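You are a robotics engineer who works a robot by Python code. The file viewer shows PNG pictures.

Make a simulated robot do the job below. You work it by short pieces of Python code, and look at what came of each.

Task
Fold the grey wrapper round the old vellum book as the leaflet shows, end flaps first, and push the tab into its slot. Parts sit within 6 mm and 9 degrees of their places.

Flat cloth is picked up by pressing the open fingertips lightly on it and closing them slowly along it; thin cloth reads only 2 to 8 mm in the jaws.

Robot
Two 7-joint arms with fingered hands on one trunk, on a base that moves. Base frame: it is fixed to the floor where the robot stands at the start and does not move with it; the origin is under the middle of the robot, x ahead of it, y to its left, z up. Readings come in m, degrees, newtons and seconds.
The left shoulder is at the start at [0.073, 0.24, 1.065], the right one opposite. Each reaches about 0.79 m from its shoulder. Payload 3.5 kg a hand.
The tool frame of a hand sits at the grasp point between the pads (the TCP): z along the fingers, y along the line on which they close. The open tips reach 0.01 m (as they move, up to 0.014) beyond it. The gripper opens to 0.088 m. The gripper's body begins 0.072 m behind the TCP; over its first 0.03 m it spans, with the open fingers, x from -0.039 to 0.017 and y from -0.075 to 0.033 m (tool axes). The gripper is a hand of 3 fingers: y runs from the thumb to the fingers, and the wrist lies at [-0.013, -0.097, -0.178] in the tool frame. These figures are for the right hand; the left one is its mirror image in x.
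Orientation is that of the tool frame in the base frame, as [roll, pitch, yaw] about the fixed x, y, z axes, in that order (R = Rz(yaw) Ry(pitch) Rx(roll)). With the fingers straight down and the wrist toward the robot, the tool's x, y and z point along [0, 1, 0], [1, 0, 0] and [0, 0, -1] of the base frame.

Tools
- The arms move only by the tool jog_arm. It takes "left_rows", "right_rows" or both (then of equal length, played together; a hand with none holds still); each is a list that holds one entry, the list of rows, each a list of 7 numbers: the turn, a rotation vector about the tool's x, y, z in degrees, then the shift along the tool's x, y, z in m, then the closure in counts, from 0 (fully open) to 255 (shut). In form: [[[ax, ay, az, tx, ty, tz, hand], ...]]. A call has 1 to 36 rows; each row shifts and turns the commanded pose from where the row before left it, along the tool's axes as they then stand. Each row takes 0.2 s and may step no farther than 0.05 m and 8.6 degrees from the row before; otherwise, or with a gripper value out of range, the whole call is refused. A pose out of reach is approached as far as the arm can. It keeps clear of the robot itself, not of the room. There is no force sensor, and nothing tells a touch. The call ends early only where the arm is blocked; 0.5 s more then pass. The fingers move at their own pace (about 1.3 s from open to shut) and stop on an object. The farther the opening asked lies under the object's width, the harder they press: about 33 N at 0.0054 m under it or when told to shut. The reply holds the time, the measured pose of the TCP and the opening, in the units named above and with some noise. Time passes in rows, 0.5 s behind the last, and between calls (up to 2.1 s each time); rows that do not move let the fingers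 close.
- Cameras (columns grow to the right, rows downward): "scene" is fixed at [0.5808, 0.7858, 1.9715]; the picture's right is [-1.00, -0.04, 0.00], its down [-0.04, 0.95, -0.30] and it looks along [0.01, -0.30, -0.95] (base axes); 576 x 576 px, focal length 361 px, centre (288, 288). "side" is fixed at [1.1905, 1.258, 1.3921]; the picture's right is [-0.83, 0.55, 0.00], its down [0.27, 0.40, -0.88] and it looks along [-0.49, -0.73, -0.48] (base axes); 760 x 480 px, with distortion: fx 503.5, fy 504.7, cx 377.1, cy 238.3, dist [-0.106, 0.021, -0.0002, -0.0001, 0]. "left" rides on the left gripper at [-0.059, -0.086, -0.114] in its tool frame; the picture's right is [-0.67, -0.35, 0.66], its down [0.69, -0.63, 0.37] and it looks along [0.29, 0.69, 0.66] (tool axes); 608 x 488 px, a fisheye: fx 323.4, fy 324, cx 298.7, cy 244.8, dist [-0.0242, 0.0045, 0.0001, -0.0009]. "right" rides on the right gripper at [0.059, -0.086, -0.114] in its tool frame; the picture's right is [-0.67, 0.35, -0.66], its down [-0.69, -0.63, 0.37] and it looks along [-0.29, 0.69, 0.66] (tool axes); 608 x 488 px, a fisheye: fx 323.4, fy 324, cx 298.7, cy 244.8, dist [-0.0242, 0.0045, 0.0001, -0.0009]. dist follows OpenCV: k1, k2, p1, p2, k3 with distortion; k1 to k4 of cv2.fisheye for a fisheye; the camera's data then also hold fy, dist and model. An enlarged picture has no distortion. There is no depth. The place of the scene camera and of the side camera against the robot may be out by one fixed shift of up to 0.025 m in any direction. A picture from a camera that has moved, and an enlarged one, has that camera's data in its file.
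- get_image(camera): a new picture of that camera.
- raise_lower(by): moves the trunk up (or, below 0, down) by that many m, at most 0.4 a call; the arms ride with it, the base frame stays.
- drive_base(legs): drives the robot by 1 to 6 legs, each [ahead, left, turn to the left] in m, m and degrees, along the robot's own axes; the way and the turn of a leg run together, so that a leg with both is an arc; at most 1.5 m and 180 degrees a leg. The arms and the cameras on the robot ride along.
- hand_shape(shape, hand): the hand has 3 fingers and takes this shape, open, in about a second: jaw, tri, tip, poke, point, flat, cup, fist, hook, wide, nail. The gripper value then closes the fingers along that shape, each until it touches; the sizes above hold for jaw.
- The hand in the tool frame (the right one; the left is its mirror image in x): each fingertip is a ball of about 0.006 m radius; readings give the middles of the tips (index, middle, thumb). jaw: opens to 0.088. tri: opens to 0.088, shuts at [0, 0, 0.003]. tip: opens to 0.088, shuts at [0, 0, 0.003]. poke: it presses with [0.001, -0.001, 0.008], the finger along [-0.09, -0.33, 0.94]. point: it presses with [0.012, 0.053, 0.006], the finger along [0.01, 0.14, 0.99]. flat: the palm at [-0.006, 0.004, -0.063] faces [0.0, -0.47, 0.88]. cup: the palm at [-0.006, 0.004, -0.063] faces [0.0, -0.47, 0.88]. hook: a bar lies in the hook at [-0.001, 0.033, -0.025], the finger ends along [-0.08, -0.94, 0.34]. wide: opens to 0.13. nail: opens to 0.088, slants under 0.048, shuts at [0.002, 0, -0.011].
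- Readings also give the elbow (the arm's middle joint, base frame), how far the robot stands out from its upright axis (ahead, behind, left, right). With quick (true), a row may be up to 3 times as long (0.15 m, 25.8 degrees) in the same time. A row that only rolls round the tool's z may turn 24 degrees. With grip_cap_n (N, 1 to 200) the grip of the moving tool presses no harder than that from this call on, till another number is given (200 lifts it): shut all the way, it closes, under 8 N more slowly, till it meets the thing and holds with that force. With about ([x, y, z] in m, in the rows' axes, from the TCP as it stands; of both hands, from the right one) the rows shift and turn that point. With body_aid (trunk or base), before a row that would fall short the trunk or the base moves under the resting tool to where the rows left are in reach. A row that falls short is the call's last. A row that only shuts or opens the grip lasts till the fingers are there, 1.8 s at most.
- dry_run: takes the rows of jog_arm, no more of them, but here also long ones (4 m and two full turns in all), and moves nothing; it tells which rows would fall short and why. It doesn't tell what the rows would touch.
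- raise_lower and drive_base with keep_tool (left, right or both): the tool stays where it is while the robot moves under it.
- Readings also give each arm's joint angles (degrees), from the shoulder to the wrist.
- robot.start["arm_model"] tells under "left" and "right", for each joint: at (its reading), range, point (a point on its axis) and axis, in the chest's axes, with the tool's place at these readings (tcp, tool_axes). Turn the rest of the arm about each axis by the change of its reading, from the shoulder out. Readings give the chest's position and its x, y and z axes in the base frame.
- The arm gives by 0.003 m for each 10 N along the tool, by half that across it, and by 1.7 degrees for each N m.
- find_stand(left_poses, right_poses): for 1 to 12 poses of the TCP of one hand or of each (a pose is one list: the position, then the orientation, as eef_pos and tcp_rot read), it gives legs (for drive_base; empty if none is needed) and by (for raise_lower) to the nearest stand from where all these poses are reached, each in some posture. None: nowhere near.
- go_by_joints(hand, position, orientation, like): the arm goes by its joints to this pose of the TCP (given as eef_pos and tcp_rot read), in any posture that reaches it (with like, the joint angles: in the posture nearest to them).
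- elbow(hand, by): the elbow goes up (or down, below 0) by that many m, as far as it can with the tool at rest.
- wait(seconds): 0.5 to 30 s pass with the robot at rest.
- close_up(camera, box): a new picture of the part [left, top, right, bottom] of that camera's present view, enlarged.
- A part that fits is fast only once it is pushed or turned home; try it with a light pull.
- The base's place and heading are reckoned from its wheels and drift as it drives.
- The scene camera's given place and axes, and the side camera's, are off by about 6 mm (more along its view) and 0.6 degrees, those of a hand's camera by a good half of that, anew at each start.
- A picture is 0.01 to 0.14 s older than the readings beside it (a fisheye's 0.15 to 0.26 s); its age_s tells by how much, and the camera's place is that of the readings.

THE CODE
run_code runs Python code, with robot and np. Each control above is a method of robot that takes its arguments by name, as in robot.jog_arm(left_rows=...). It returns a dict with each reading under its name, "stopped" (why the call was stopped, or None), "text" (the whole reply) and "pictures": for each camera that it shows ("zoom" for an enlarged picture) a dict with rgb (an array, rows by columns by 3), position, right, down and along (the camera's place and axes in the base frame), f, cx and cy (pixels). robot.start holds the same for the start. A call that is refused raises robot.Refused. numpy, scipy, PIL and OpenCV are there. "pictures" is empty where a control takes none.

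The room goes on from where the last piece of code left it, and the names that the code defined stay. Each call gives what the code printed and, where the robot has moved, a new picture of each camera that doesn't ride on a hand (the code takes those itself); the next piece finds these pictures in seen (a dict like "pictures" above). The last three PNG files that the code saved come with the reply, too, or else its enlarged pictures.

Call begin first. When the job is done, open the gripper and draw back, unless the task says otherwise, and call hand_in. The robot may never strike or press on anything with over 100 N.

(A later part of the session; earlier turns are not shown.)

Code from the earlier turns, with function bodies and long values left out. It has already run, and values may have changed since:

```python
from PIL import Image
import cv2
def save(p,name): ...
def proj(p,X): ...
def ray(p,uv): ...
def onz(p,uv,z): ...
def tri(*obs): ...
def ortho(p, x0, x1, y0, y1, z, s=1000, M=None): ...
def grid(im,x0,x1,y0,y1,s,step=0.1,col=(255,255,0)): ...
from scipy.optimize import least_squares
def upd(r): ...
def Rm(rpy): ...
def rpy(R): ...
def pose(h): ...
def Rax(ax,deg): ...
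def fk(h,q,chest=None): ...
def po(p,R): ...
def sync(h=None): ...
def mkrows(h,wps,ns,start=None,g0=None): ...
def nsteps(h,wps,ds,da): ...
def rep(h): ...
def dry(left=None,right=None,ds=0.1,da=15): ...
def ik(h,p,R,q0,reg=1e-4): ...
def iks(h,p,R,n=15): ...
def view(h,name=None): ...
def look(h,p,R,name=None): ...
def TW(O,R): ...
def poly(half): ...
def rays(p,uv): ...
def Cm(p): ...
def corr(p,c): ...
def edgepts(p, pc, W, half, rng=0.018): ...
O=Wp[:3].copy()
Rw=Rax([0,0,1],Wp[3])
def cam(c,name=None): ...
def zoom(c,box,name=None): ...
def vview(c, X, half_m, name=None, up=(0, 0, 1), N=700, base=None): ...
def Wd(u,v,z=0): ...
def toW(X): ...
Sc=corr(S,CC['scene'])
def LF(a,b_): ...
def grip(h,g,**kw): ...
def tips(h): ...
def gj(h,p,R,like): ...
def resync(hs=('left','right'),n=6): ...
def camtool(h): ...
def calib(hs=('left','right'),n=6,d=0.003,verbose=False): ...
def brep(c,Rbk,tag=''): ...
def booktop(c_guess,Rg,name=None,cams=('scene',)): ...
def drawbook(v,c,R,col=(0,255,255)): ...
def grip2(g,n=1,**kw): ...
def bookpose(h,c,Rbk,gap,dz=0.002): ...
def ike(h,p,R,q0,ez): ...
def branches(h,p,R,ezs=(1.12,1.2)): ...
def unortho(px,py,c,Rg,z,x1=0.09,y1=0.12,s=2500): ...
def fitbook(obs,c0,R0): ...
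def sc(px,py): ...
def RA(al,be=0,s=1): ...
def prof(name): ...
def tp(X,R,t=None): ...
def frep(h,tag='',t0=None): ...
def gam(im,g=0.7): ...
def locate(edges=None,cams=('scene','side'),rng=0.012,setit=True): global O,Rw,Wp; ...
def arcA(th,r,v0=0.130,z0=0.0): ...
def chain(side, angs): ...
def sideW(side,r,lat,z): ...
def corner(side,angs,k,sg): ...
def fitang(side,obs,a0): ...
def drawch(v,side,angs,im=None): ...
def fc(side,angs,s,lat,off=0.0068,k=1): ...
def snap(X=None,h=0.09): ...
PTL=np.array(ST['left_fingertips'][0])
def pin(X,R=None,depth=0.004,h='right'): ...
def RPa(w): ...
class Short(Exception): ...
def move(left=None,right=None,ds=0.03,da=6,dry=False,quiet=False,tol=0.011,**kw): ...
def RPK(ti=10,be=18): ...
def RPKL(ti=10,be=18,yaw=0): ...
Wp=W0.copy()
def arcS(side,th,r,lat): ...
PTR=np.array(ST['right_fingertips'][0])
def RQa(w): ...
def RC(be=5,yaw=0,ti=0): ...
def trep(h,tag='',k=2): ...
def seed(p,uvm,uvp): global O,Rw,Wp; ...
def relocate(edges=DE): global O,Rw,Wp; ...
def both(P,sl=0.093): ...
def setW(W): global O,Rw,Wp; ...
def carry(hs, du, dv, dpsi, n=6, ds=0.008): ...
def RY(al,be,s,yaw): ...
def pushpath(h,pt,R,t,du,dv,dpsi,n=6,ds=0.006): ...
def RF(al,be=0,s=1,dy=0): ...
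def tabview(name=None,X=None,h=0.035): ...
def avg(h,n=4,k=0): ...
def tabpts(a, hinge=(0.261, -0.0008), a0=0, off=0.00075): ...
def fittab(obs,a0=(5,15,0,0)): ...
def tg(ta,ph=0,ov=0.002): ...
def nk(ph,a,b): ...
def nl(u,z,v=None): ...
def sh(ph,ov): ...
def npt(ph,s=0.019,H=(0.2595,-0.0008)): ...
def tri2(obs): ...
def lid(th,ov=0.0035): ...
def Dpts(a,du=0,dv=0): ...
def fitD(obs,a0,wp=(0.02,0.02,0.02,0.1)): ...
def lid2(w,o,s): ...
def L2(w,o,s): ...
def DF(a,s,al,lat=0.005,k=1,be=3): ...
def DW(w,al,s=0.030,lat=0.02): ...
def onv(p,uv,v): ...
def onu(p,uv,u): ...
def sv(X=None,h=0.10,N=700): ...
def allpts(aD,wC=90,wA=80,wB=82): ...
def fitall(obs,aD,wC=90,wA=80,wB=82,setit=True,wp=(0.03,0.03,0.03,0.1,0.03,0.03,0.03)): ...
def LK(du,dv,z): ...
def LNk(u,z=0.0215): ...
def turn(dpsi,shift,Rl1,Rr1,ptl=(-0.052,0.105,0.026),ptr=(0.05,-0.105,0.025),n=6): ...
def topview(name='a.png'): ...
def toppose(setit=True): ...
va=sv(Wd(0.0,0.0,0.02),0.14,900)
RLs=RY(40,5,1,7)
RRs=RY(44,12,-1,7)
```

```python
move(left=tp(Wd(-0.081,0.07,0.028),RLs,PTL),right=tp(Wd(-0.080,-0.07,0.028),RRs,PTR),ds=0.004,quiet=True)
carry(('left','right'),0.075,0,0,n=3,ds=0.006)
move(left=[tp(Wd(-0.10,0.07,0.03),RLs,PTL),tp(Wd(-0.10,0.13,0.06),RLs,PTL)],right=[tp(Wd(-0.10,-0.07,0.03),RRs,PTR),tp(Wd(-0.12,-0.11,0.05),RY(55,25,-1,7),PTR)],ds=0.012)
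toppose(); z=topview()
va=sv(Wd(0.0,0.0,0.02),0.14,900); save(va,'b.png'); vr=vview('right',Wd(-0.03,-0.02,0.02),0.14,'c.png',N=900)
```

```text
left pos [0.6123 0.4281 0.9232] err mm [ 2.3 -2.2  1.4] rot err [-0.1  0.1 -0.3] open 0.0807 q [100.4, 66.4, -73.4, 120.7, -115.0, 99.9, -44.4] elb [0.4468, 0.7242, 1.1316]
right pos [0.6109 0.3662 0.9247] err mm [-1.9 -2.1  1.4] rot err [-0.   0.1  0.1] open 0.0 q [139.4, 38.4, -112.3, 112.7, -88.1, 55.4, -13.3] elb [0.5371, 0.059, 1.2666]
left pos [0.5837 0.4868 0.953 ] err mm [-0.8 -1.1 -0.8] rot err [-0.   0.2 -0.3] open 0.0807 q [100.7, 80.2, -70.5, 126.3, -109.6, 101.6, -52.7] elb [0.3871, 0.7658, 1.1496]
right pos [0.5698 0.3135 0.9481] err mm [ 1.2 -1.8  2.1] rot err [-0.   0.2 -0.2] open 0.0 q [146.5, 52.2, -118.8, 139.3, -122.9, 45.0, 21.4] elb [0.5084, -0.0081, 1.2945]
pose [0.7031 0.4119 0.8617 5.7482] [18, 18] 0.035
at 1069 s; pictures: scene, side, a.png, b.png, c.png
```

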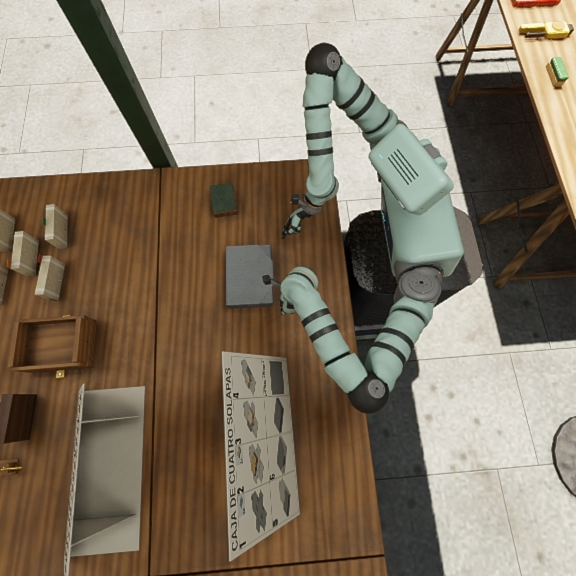

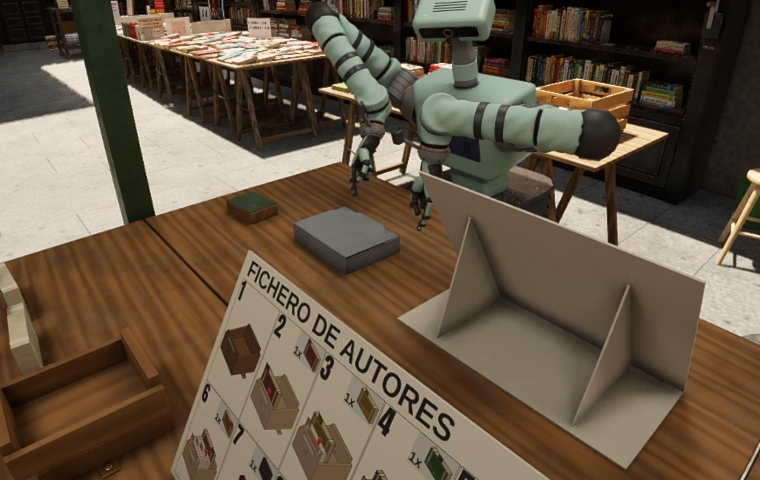

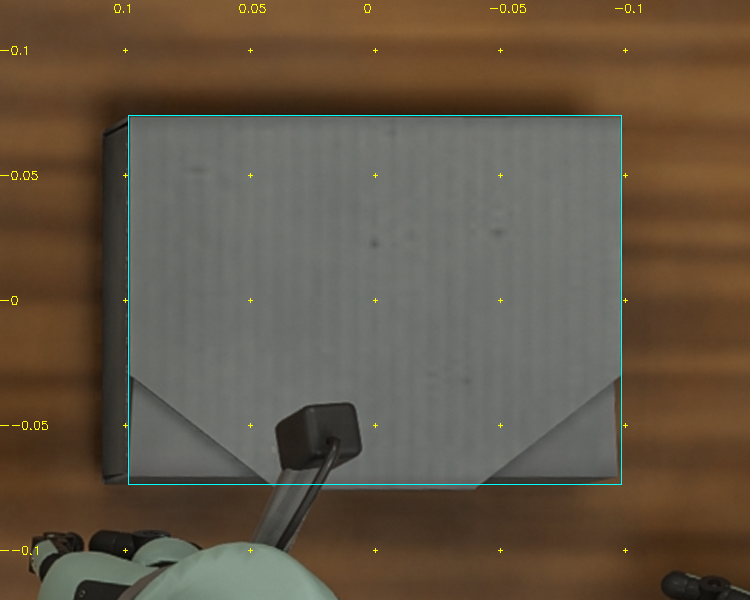

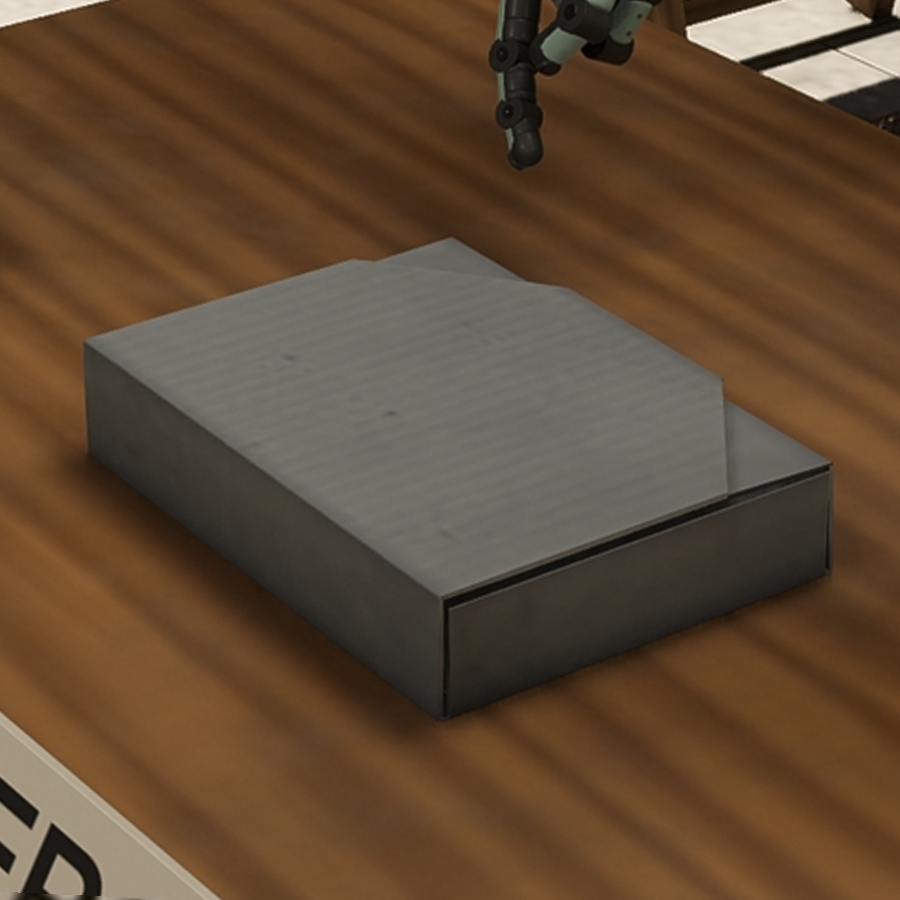

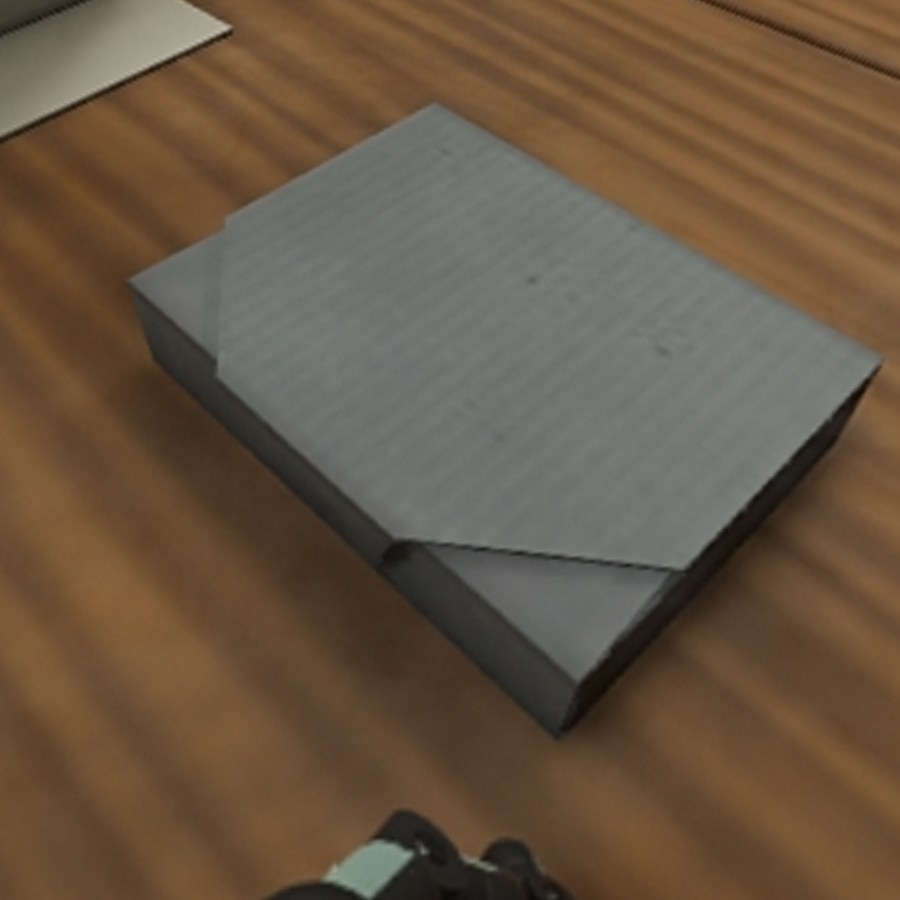

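```python
move(right=tp(Wd(-0.15,-0.05,0.03),RY(55,35,-1,7),PTR),ds=0.015)
v1=vview('right',Wd(-0.075,-0.005,0.02),0.06,N=800); Image.fromarray(gam(v1['rgb'])).save('a.png')
v2=vview('left',Wd(-0.075,0.03,0.02),0.09,N=800); Image.fromarray(gam(v2['rgb'])).save('b.png')
print(toW(v1['position']).round(3),toW(v2['position']).round(3))
```

```text
right pos [0.5207 0.3691 0.9231] err mm [-0.1 -3.7  2.7] rot err [-0.1 -0.   0. ] open 0.0 q [143.8, 30.8, -110.4, 141.3, -147.0, 67.1, 44.4] elb [0.5213, 0.1026, 1.2758]
[-0.213 -0.071  0.204] [-0.06   0.091  0.23 ]
at 1071 s; pictures: scene, side, a.png, b.png
```

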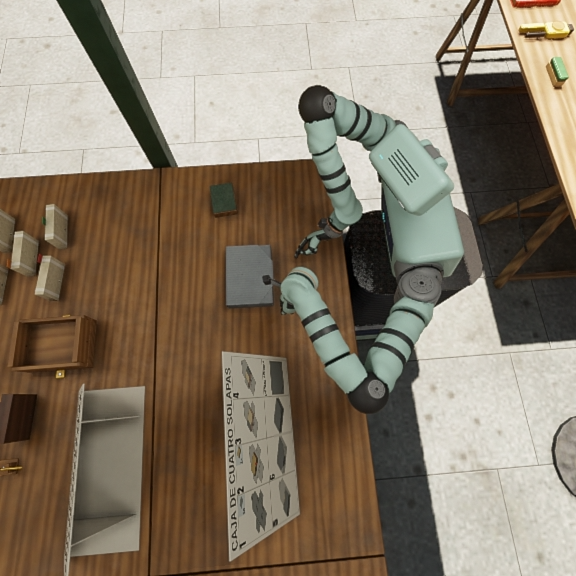

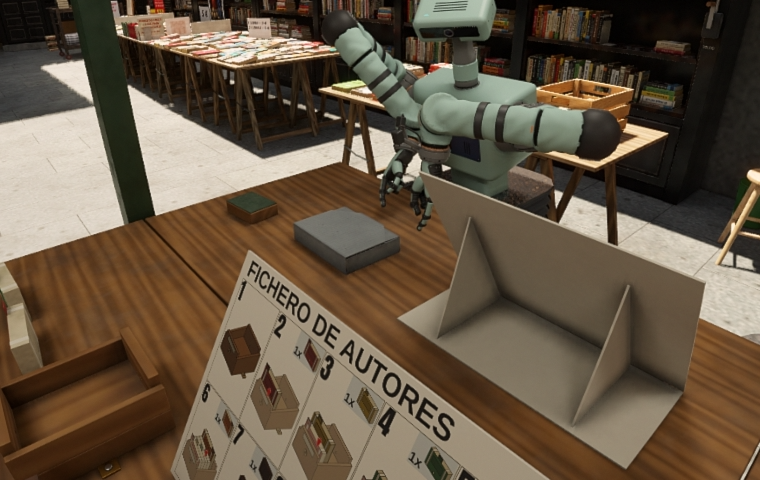

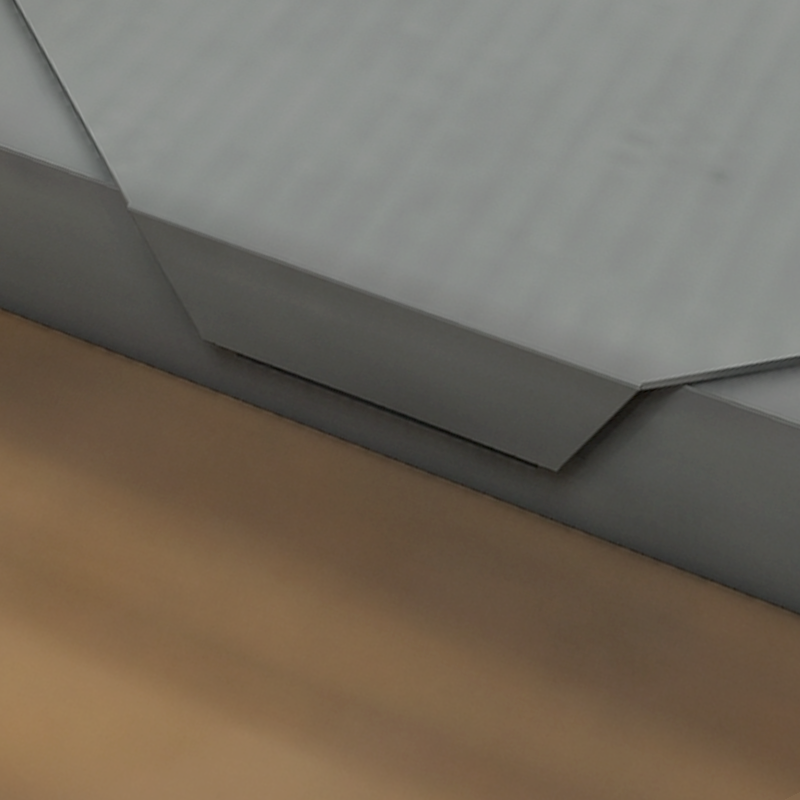

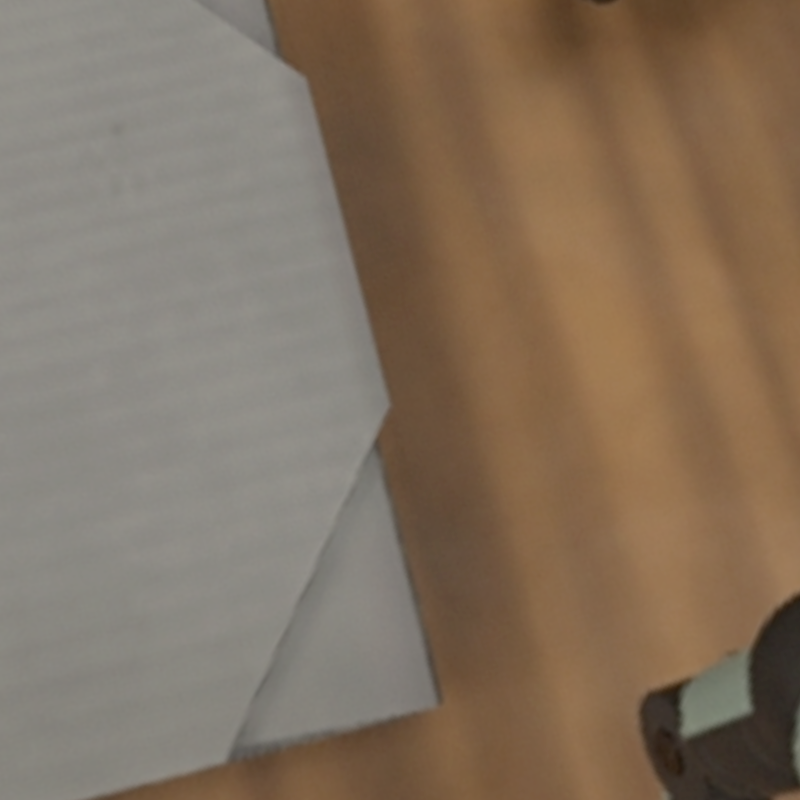

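```python
def line(p,uv):
    o,d=ray(p,uv); return toW(o),d@Rw
def atz(p,uv,z): o,d=line(p,uv); return o+d*(z-o[2])/d[2]
H=(atz(v1,(129,208),0.041)+atz(v1,(640,387),0.041))/2; print('H',(H*1000).round(1), (atz(v1,(129,208),0.041)*1000).round(1),(atz(v1,(640,387),0.041)*1000).round(1))
for uv in((201,340),(556,471)):
    zs=np.arange(0.010,0.022,0.0001); Pp=np.array([atz(v1,uv,z) for z in zs]); k=np.argmin(abs(np.hypot(Pp[:,0]-H[0],Pp[:,2]-H[2])-0.025)); K=Pp[k]; print('K',(K*1000).round(1),'neck',round(np.degrees(np.arctan2(H[2]-K[2],H[0]-K[0])),1))
print('C top',(atz(v1,(20,155),0.0378)*1000).round(1),(atz(v1,(780,418),0.0378)*1000).round(1),'C base',(atz(v1,(20,315),-0.0015)*1000).round(1),(atz(v1,(780,606),-0.0015)*1000).round(1))
print('left cam: H',(atz(v2,(390,405),0.041)*1000).round(1),'C top',(atz(v2,(438,704),0.0378)*1000).round(1))
for n,uv,u in (('A top',(449,607),0.070),('A base',(448,717),0.070),('A top near',(826,473),-0.070),('A base near',(824,575),-0.070)): print(n,(onu(va,uv,u)*1000).round(1))
move(right=[tp(Wd(-0.12,-0.13,0.06),RY(50,22,-1,7),PTR),tp(Wd(-0.01,-0.15,0.04),RY(55,12,-1,7),PTR)],ds=0.02)
v3=vview('right',Wd(0.0,-0.1,0.02),0.10,N=900); Image.fromarray(gam(v3['rgb'])).save('a.png'); print(toW(v3['position']).round(3))
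```

```text
H [-74.8  -0.5  41. ] [-74.8  39.5  41. ] [-74.8 -40.5  41. ]
K [-74.5  30.2  16. ] neck 90.8
K [-74.4 -30.3  16. ] neck 91.0
C top [-69.2  63.2  37.8] [-69.2 -58.8  37.8] C base [-70.2  71.2  -1.5] [-70.6 -66.6  -1.5]
left cam: H [-71.2  36.7  41. ] C top [-66.   94.9  37.8]
A top [70.  98.2 35.1]
A base [70.  97.7 -1.5]
A top near [-70.   96.3  32.7]
A base near [-70.  98.  -2.]
right pos [0.6823 0.2867 0.9444] err mm [-1.7 -2.3  2.7] rot err [ 0.  -0.1  0.2] open 0.0 q [134.0, 58.4, -116.7, 112.1, -79.7, 46.8, -37.1] elb [0.5328, -0.0476, 1.2433]
[-0.001 -0.168  0.224]
at 1074 s; pictures: scene, side, a.png
```

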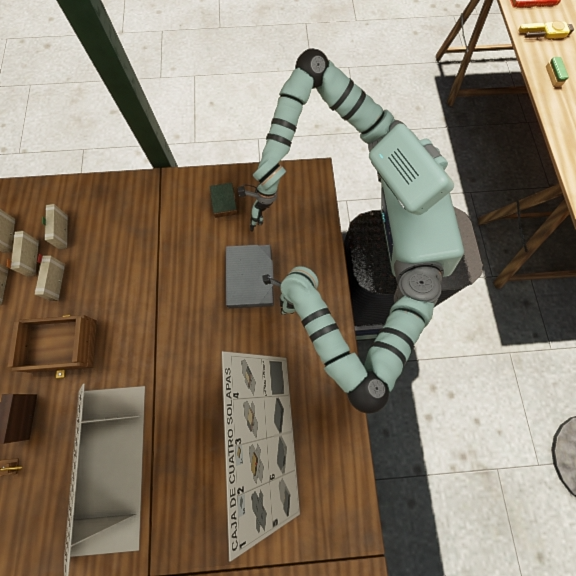

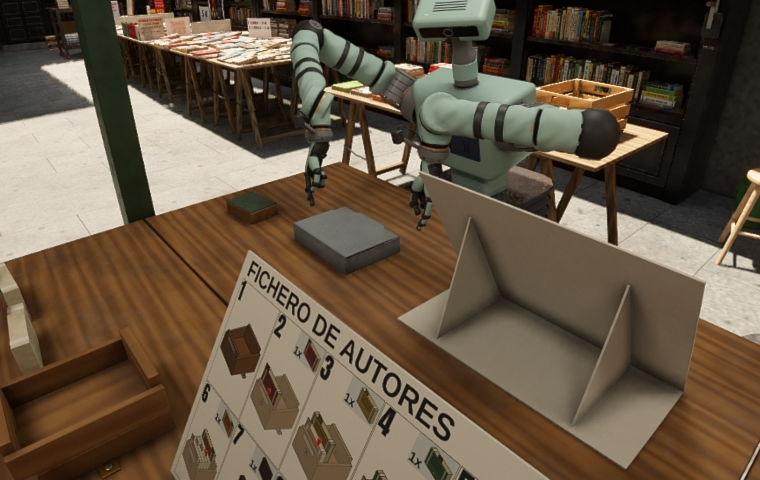

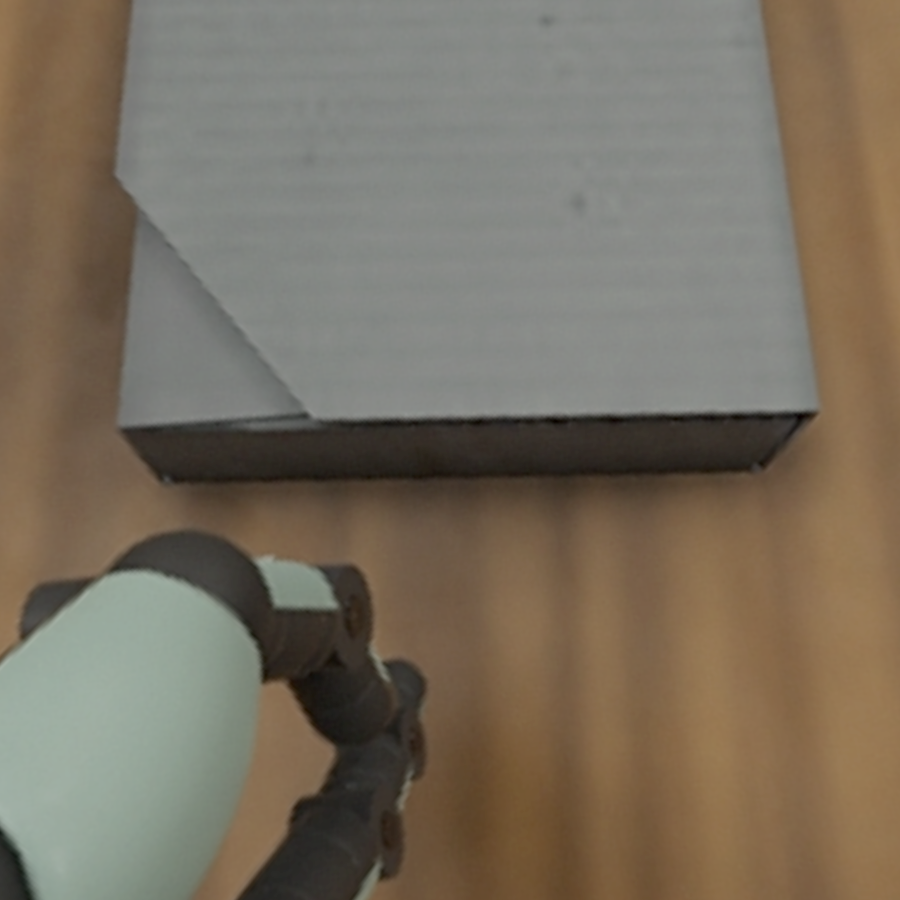

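```python
print('B top',(atz(v3,(240,429),0.0352)*1000).round(1),'B base',(atz(v3,(240,481),-0.0015)*1000).round(1),'lid edge',(atz(v3,(330,419),0.0405)*1000).round(1))
RLb=RY(44,10,1,-33); RRn=RY(44,25,-1,7)
move(left=[tp(Wd(-0.02,0.13,0.08),RY(42,8,1,-5),PTL),tp(Wd(0.095,0.03,0.08),RLb,PTL),tp(Wd(0.095,0.01,0.012),RLb,PTL)],
     right=[tp(Wd(-0.08,-0.14,0.07),RY(48,18,-1,7),PTR),tp(Wd(-0.11,-0.02,0.06),RRn,PTR),tp(Wd(-0.095,0.0,0.022),RRn,PTR)],ds=0.02)
move(left=tp(Wd(0.081,0.01,0.012),RLb,PTL),right=tp(Wd(-0.082,0.0,0.021),RRn,PTR),ds=0.003,quiet=True); frep('left'); frep('right')
va=sv(Wd(0.0,0.0,0.02),0.14,800); save(va,'b.png'); v1=vview('right',Wd(-0.075,0.0,0.02),0.06,N=700); Image.fromarray(gam(v1['rgb'])).save('a.png')
```

```text
B top [-43.5 -99.5  35.2] B base [-51.  -99.7  -1.5] lid edge [-24.2 -99.7  40.5]
left pos [0.7637 0.4092 0.9079] err mm [ 3.1 -0.4  0.9] rot err [-0.1  0.2 -0.3] open 0.0807 q [101.6, 45.8, -77.4, 70.9, -105.7, 93.1, -112.7] elb [0.511, 0.6376, 1.1061]
right pos [0.5769 0.4349 0.9124] err mm [-0.9 -1.8  0.3] rot err [-0.1 -0.1  0.3] open 0.0 q [147.9, 20.7, -113.4, 112.5, -103.1, 51.4, 15.6] elb [0.4989, 0.1568, 1.2823]
 arm [ 2.8 -1.7  1.2] tip(cmd) [80.7  9.8 11.8] f [-12.2  52.2   0. ] [-14.3  26.5 -22.7]
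 arm [-1.  -1.3  1.8] tip(cmd) [-82.5  -0.1  21.9] f [11.8 52.1 -0.5] [ 13.8  26.7 -23.5]
at 1080 s; pictures: scene, side, b.png, a.png
```

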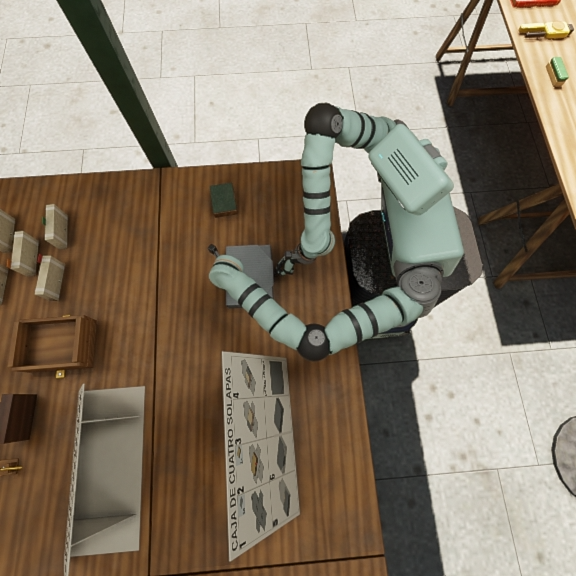

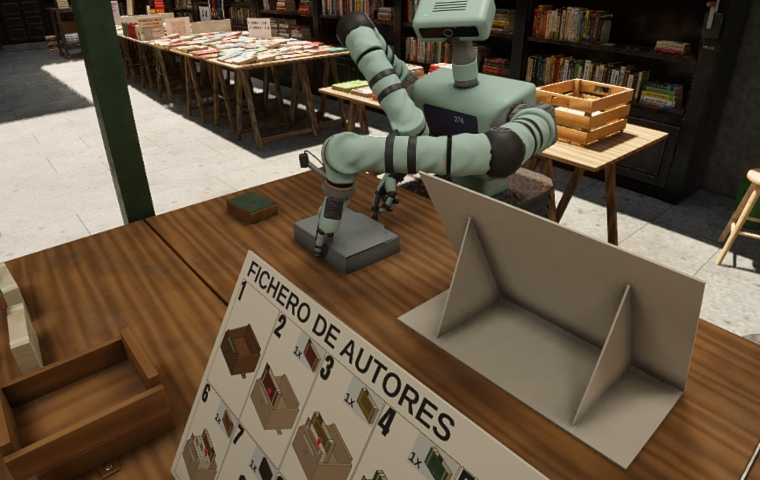

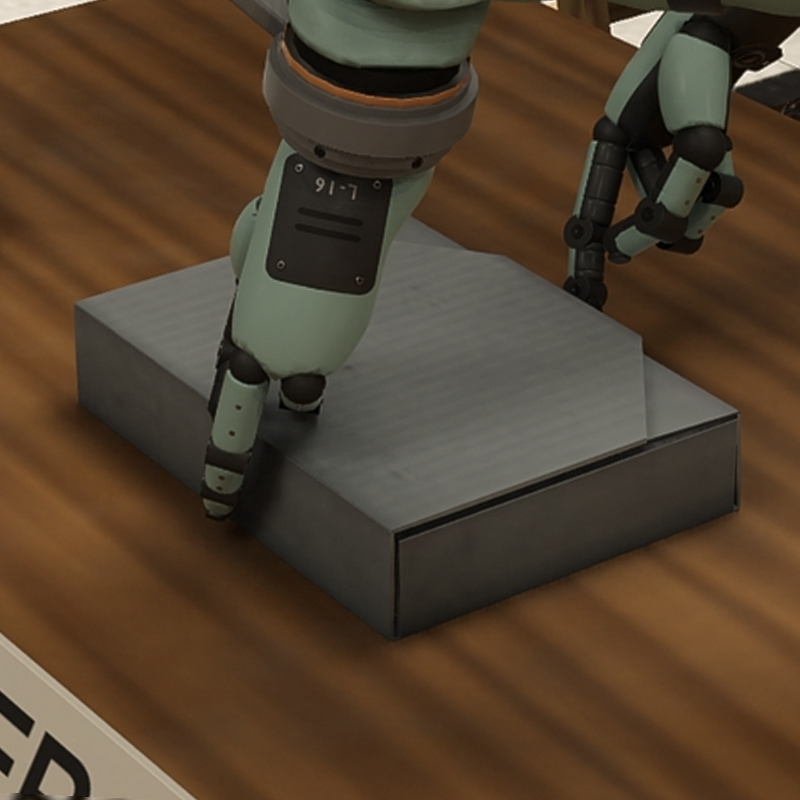

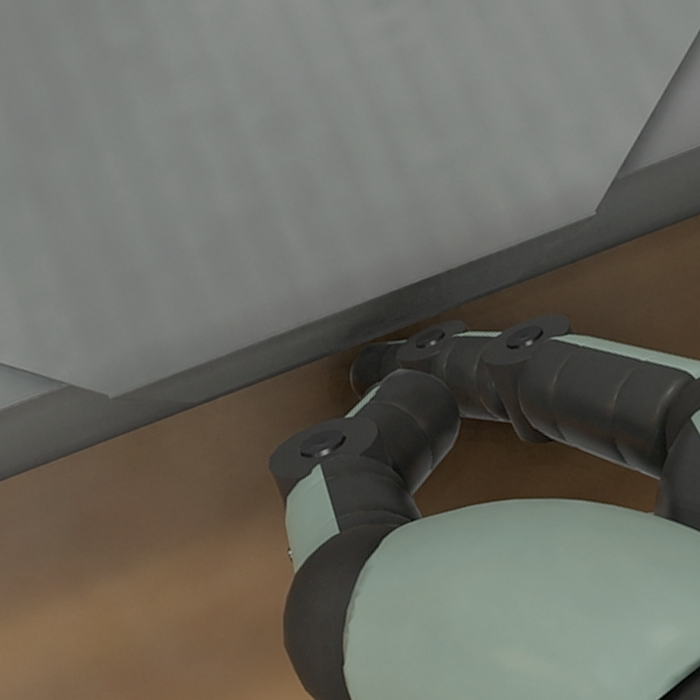

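```python
move(left=tp(Wd(0.073,0.01,0.012),RLb,PTL),right=tp(Wd(-0.071,0.0,0.021),RRn,PTR),ds=0.0015,quiet=True); avg('left',2); avg('right',2)
v1=vview('right',Wd(-0.075,0.0,0.02),0.06,N=700); Image.fromarray(gam(v1['rgb'])).save('c.png')
move(left=[tp(Wd(0.082,0.01,0.012),RLb,PTL),tp(Wd(0.10,0.01,0.014),RLb,PTL)],right=[tp(Wd(-0.082,0.0,0.021),RRn,PTR),tp(Wd(-0.10,0.0,0.022),RRn,PTR)],ds=0.004,quiet=True)
move(left=[tp(Wd(0.10,0.02,0.09),RLb,PTL),tp(Wd(0.0,0.16,0.10),RY(44,8,1,0),PTL)],right=[tp(Wd(-0.13,-0.03,0.03),RY(50,30,-1,7),PTR),tp(Wd(-0.15,-0.05,0.03),RY(55,35,-1,7),PTR)],ds=0.02)
toppose(); z=topview('b.png')
v1=vview('right',Wd(-0.075,-0.005,0.02),0.06,N=800); Image.fromarray(gam(v1['rgb'])).save('a.png')
```

```text
left arm [ 4.6 -1.   1.8] sd [0.  0.  0.1] f [-13.2  55.2  -1.5] sd [0.  0.2 0.3] tipW [80.3 10.5 12.7] rot [-0.1  -0.43 -0.56]
right arm [-4.4 -1.   1.9] sd [0.  0.1 0. ] f [11.  51.7  0.5] sd [0. 0. 0.] tipW [-76.5  -0.1  23.1] rot [-0.19  0.5  -0.28]
left pos [0.6698 0.5328 0.9959] err mm [-0.1 -0.4  0.3] rot err [-0.1 -0.1 -0. ] open 0.0 q [104.9, 78.6, -73.4, 103.3, -105.4, 101.3, -79.7] elb [0.3972, 0.7537, 1.1594]
right pos [0.5195 0.3706 0.9217] err mm [-1.3 -2.2  1.3] rot err [0.1 0.  0.1] open 0.0 q [151.2, 27.7, -115.6, 141.1, -146.3, 59.1, 53.4] elb [0.4954, 0.1231, 1.2994]
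pose [0.7042 0.4099 0.8617 6.7675] [18, 18] 0.025
at 1089 s; pictures: scene, side, c.png, b.png, a.png
```

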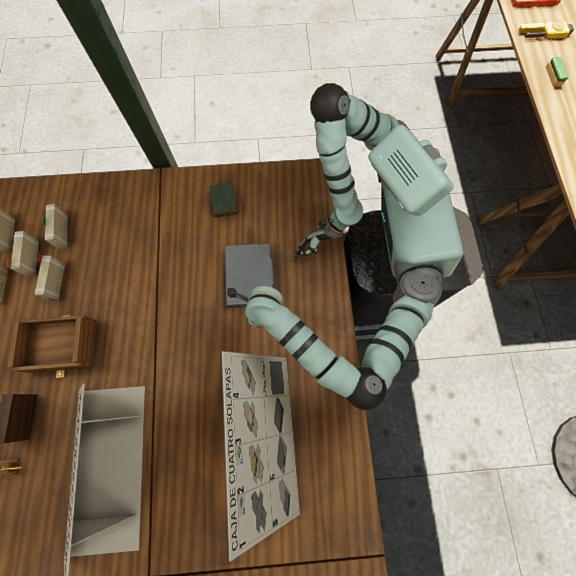

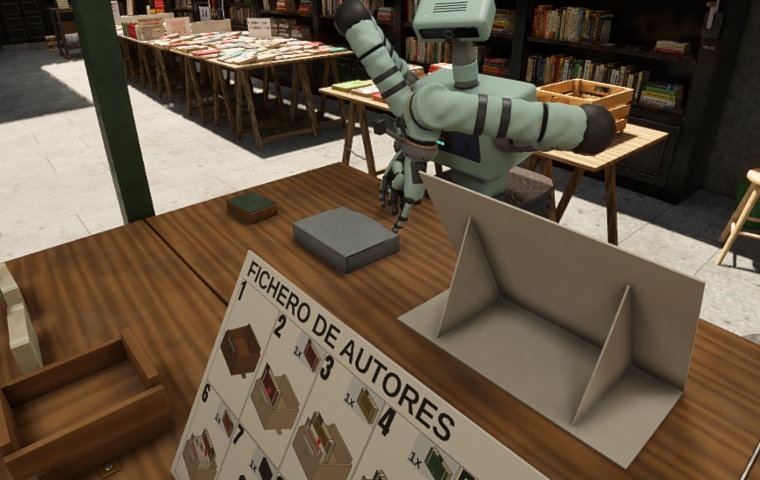

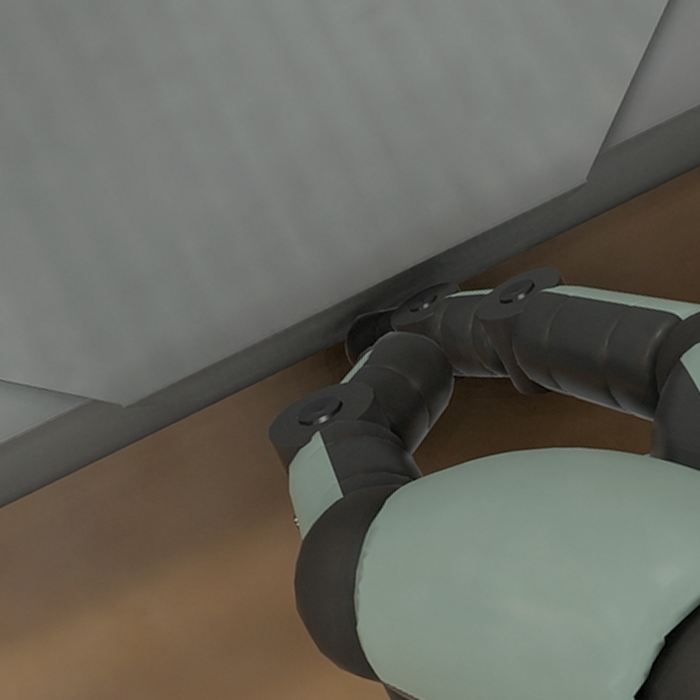

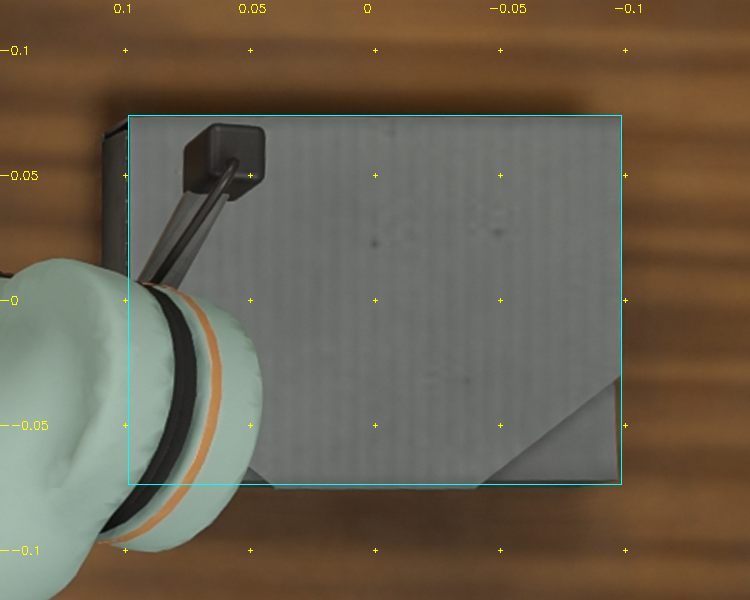

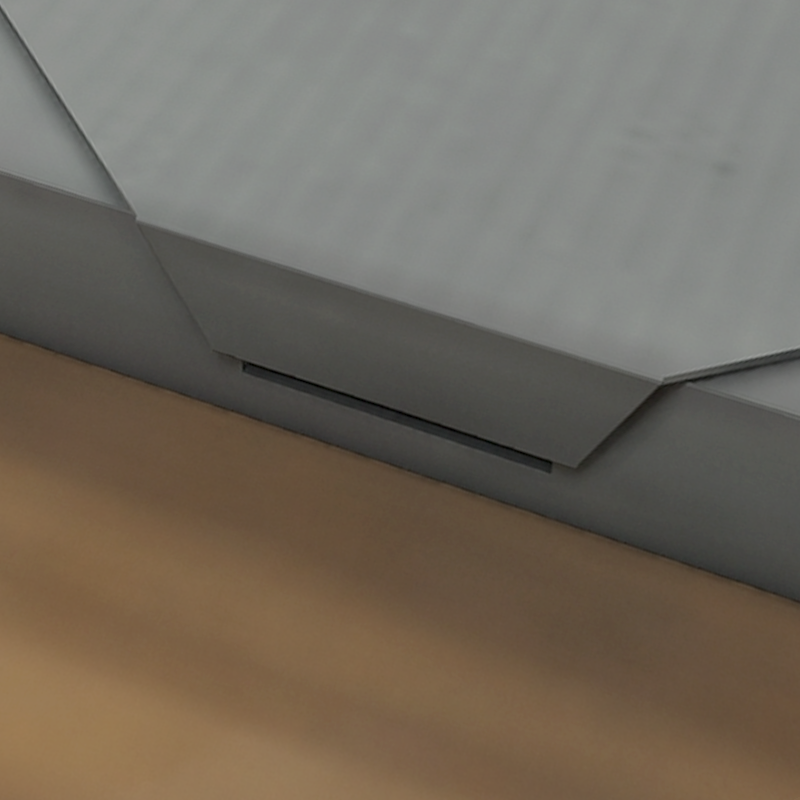

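```python
import inspect
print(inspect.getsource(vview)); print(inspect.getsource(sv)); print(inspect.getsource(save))
r=robot.wait(seconds=30)
print(r['text'][:800])
v1=vview('right',Wd(-0.075,-0.005,0.02),0.06,N=800)
print(type(v1))
```

```text
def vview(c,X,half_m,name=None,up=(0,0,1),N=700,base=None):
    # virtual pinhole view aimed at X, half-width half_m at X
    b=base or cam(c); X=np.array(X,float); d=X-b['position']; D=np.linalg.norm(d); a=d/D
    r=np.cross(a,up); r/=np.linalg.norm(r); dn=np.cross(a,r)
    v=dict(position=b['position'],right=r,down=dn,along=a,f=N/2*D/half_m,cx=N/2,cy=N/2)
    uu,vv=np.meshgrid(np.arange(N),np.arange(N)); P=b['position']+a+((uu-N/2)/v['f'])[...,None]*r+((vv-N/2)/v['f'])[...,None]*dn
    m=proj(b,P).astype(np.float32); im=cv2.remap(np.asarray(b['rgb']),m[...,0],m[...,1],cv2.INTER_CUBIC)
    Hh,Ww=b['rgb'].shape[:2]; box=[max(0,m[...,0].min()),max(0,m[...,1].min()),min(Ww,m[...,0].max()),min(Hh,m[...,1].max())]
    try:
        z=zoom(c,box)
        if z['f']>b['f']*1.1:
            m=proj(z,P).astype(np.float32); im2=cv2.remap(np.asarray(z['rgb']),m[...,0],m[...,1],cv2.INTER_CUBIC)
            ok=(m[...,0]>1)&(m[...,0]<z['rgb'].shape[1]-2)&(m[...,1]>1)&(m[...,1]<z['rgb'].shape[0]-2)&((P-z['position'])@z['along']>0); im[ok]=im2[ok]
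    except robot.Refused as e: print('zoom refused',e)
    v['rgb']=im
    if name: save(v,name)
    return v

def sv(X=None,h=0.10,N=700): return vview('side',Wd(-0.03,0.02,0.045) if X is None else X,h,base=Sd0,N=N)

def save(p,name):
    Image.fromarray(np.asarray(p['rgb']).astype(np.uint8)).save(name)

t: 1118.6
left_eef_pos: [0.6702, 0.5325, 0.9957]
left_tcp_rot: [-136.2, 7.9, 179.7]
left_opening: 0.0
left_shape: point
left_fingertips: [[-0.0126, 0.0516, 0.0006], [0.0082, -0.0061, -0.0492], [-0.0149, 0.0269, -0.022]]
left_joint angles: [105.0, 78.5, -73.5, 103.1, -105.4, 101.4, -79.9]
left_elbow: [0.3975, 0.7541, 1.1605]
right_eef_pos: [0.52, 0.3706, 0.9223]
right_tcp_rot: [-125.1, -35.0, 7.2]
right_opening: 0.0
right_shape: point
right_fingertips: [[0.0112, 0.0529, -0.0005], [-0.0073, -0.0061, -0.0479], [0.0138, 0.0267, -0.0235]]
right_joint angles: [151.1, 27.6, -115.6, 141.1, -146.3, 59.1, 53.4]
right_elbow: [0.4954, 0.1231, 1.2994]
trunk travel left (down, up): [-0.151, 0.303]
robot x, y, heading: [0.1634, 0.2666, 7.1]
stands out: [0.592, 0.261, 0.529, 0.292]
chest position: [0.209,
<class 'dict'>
at 1119 s; pictures: scene, side, 1811_zoom.png
```

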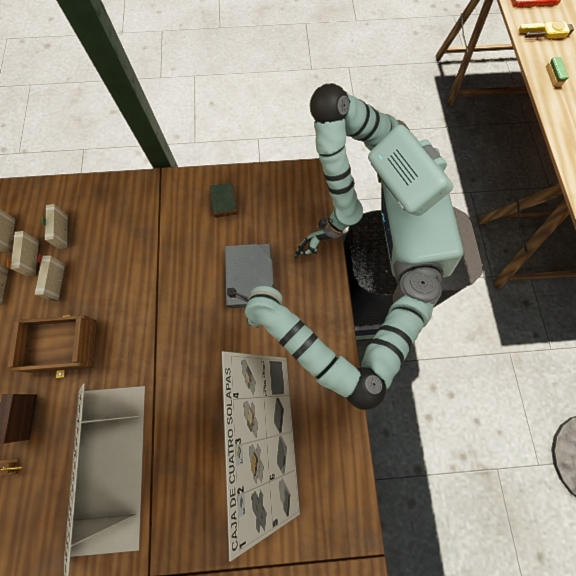

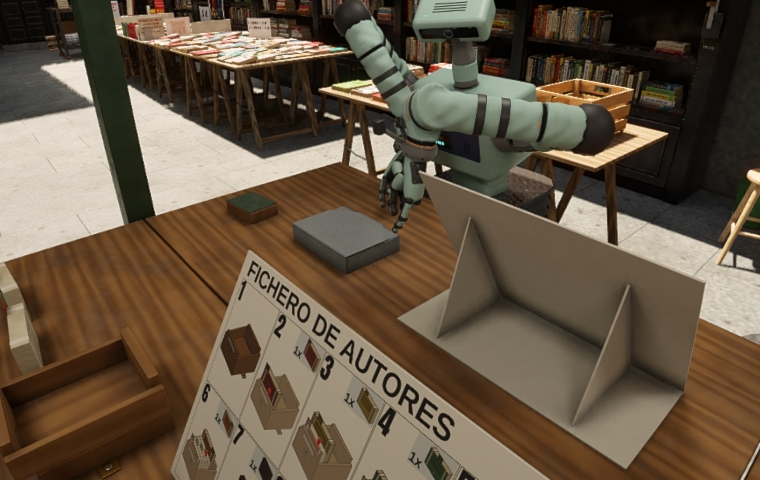

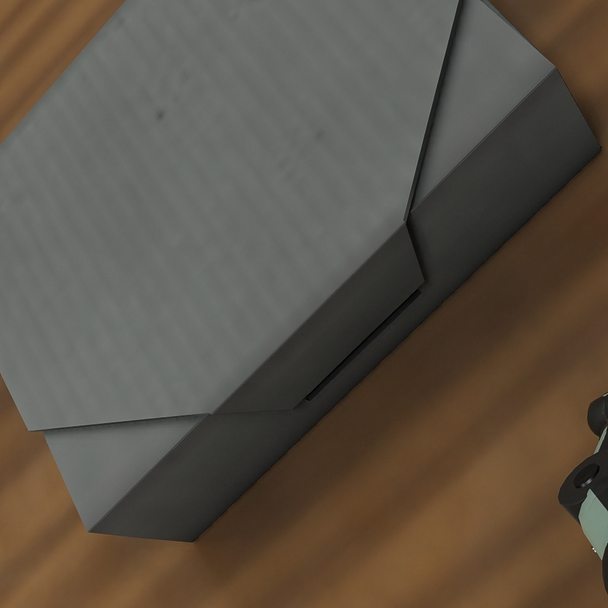

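```python
save(gam(v1,0.6) if True else v1,'tab_after.png') if False else None
im=np.asarray(v1['rgb']).astype(float); im=(255*(im/255)**0.6).astype(np.uint8)
for p in [(137,219),(662,382),(214,351),(576,467)]:
    cv2.circle(im,p,5,(255,0,0),1)
Image.fromarray(im).save('tab_after.png')
```

```text
at 1119 s; pictures: tab_after.png
```

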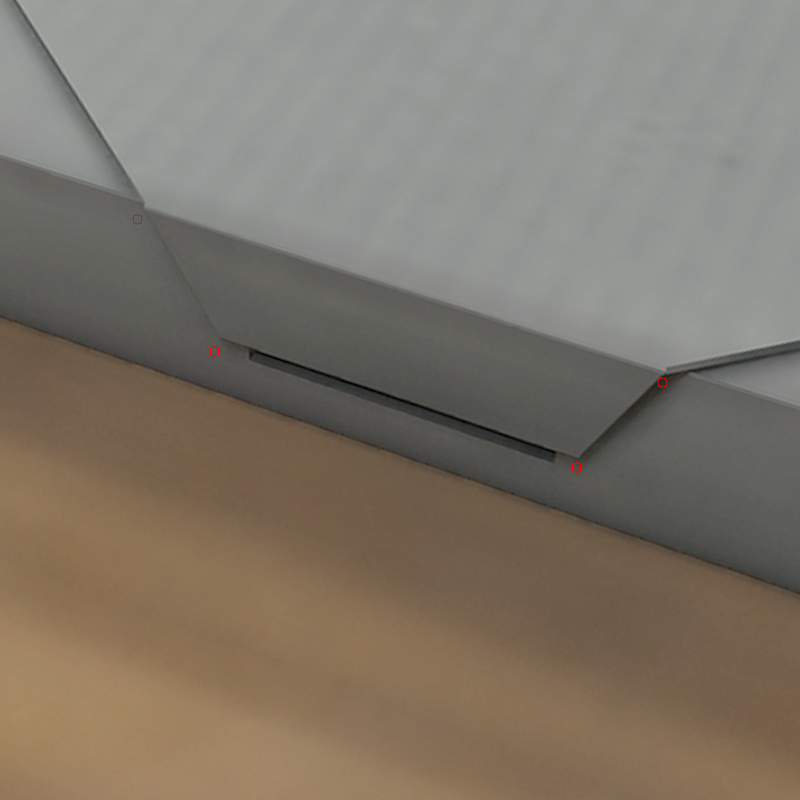

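```python
try:
    move(right=[tp(Wd(-0.15,-0.07,0.08),RY(52,30,-1,7),PTR), tp(Wd(-0.08,-0.2,0.16),RY(42,15,-1,7),PTR)])
except Short as e: print('R',e)
try:
    move(left=[tp(Wd(-0.02,0.15,0.18),RY(44,8,1,0),PTL)])
except Short as e: print('L',e)
```

```text
right pos [0.6217 0.2363 1.0558] err mm [-1.3 -1.8  2.9] rot err [ 0.3 -0.1  0.4] open 0.0 q [152.1, 69.0, -110.9, 121.8, -84.8, 77.4, -40.0] elb [0.4667, -0.0868, 1.295]
left pos [0.6508 0.5197 1.0778] err mm [1.3 1.1 2.2] rot err [ 0.2 -0.  -0.1] open 0.0 q [115.6, 78.8, -72.3, 100.9, -104.6, 114.2, -84.1] elb [0.3916, 0.7467, 1.1941]
at 1122 s; pictures: scene, side
```

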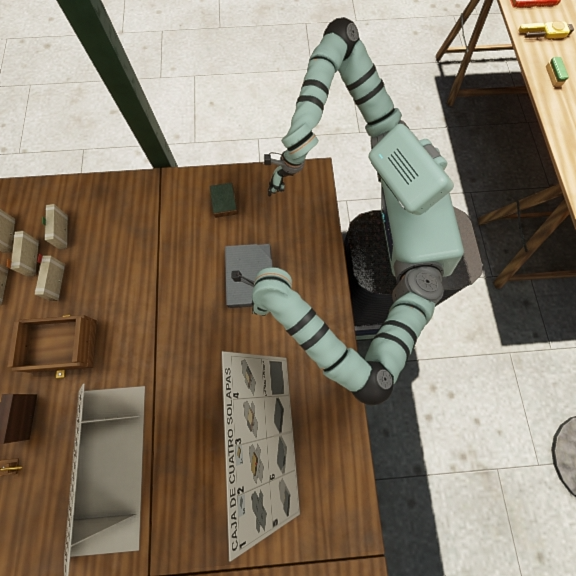

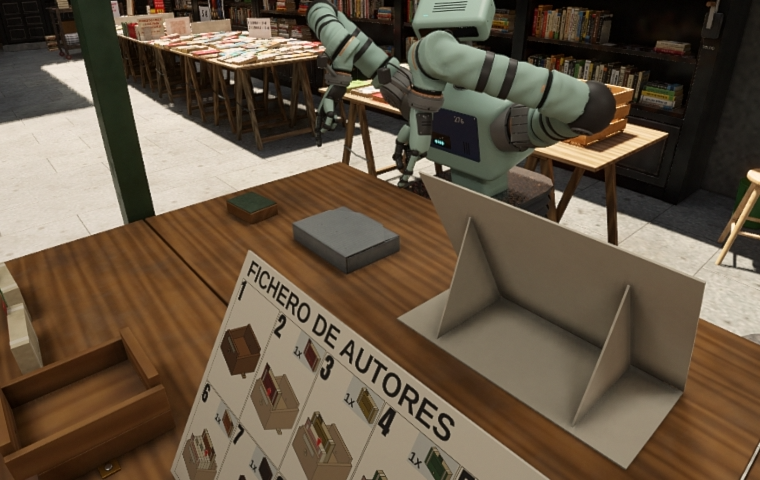

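```python
try:
    move(left=[tp(Wd(-0.08,0.17,0.20),RY(44,8,1,0),PTL)])
except Short as e: print('L',e)
for h in ('left','right'):
    r=robot.hand_shape(shape='jaw',hand=h); upd(r); print(h,r.get('stopped'),r[h+'_opening'],r[h+'_eef_pos'])
robot.wait(seconds=5)
a=sv(Wd(0,0,0.02),0.14,900); save(a,'fin_side.png')
z=robot.close_up(camera='scene',box=[200,220,300,320])['pictures']['zoom']; save(z,'fin_top.png')
z=robot.close_up(camera='scene',box=[215,345,315,445])['pictures']['zoom']; Image.fromarray(np.rot90(np.asarray(z['rgb']).astype(np.uint8),-1)).save('leaf.png')
```

```text
left pos [0.5905 0.5305 1.0956] err mm [ 3.  -0.9 -0. ] rot err [ 0.1 -0.2 -0.1] open 0.0 q [117.1, 88.1, -68.9, 111.5, -101.3, 117.4, -82.4] elb [0.3469, 0.7653, 1.1975]
left None 0.0797 [0.5908, 0.5305, 1.0952]
right None 0.0791 [0.6216, 0.2365, 1.0558]
at 1134 s; pictures: scene, side, fin_side.png, fin_top.png, leaf.png
```

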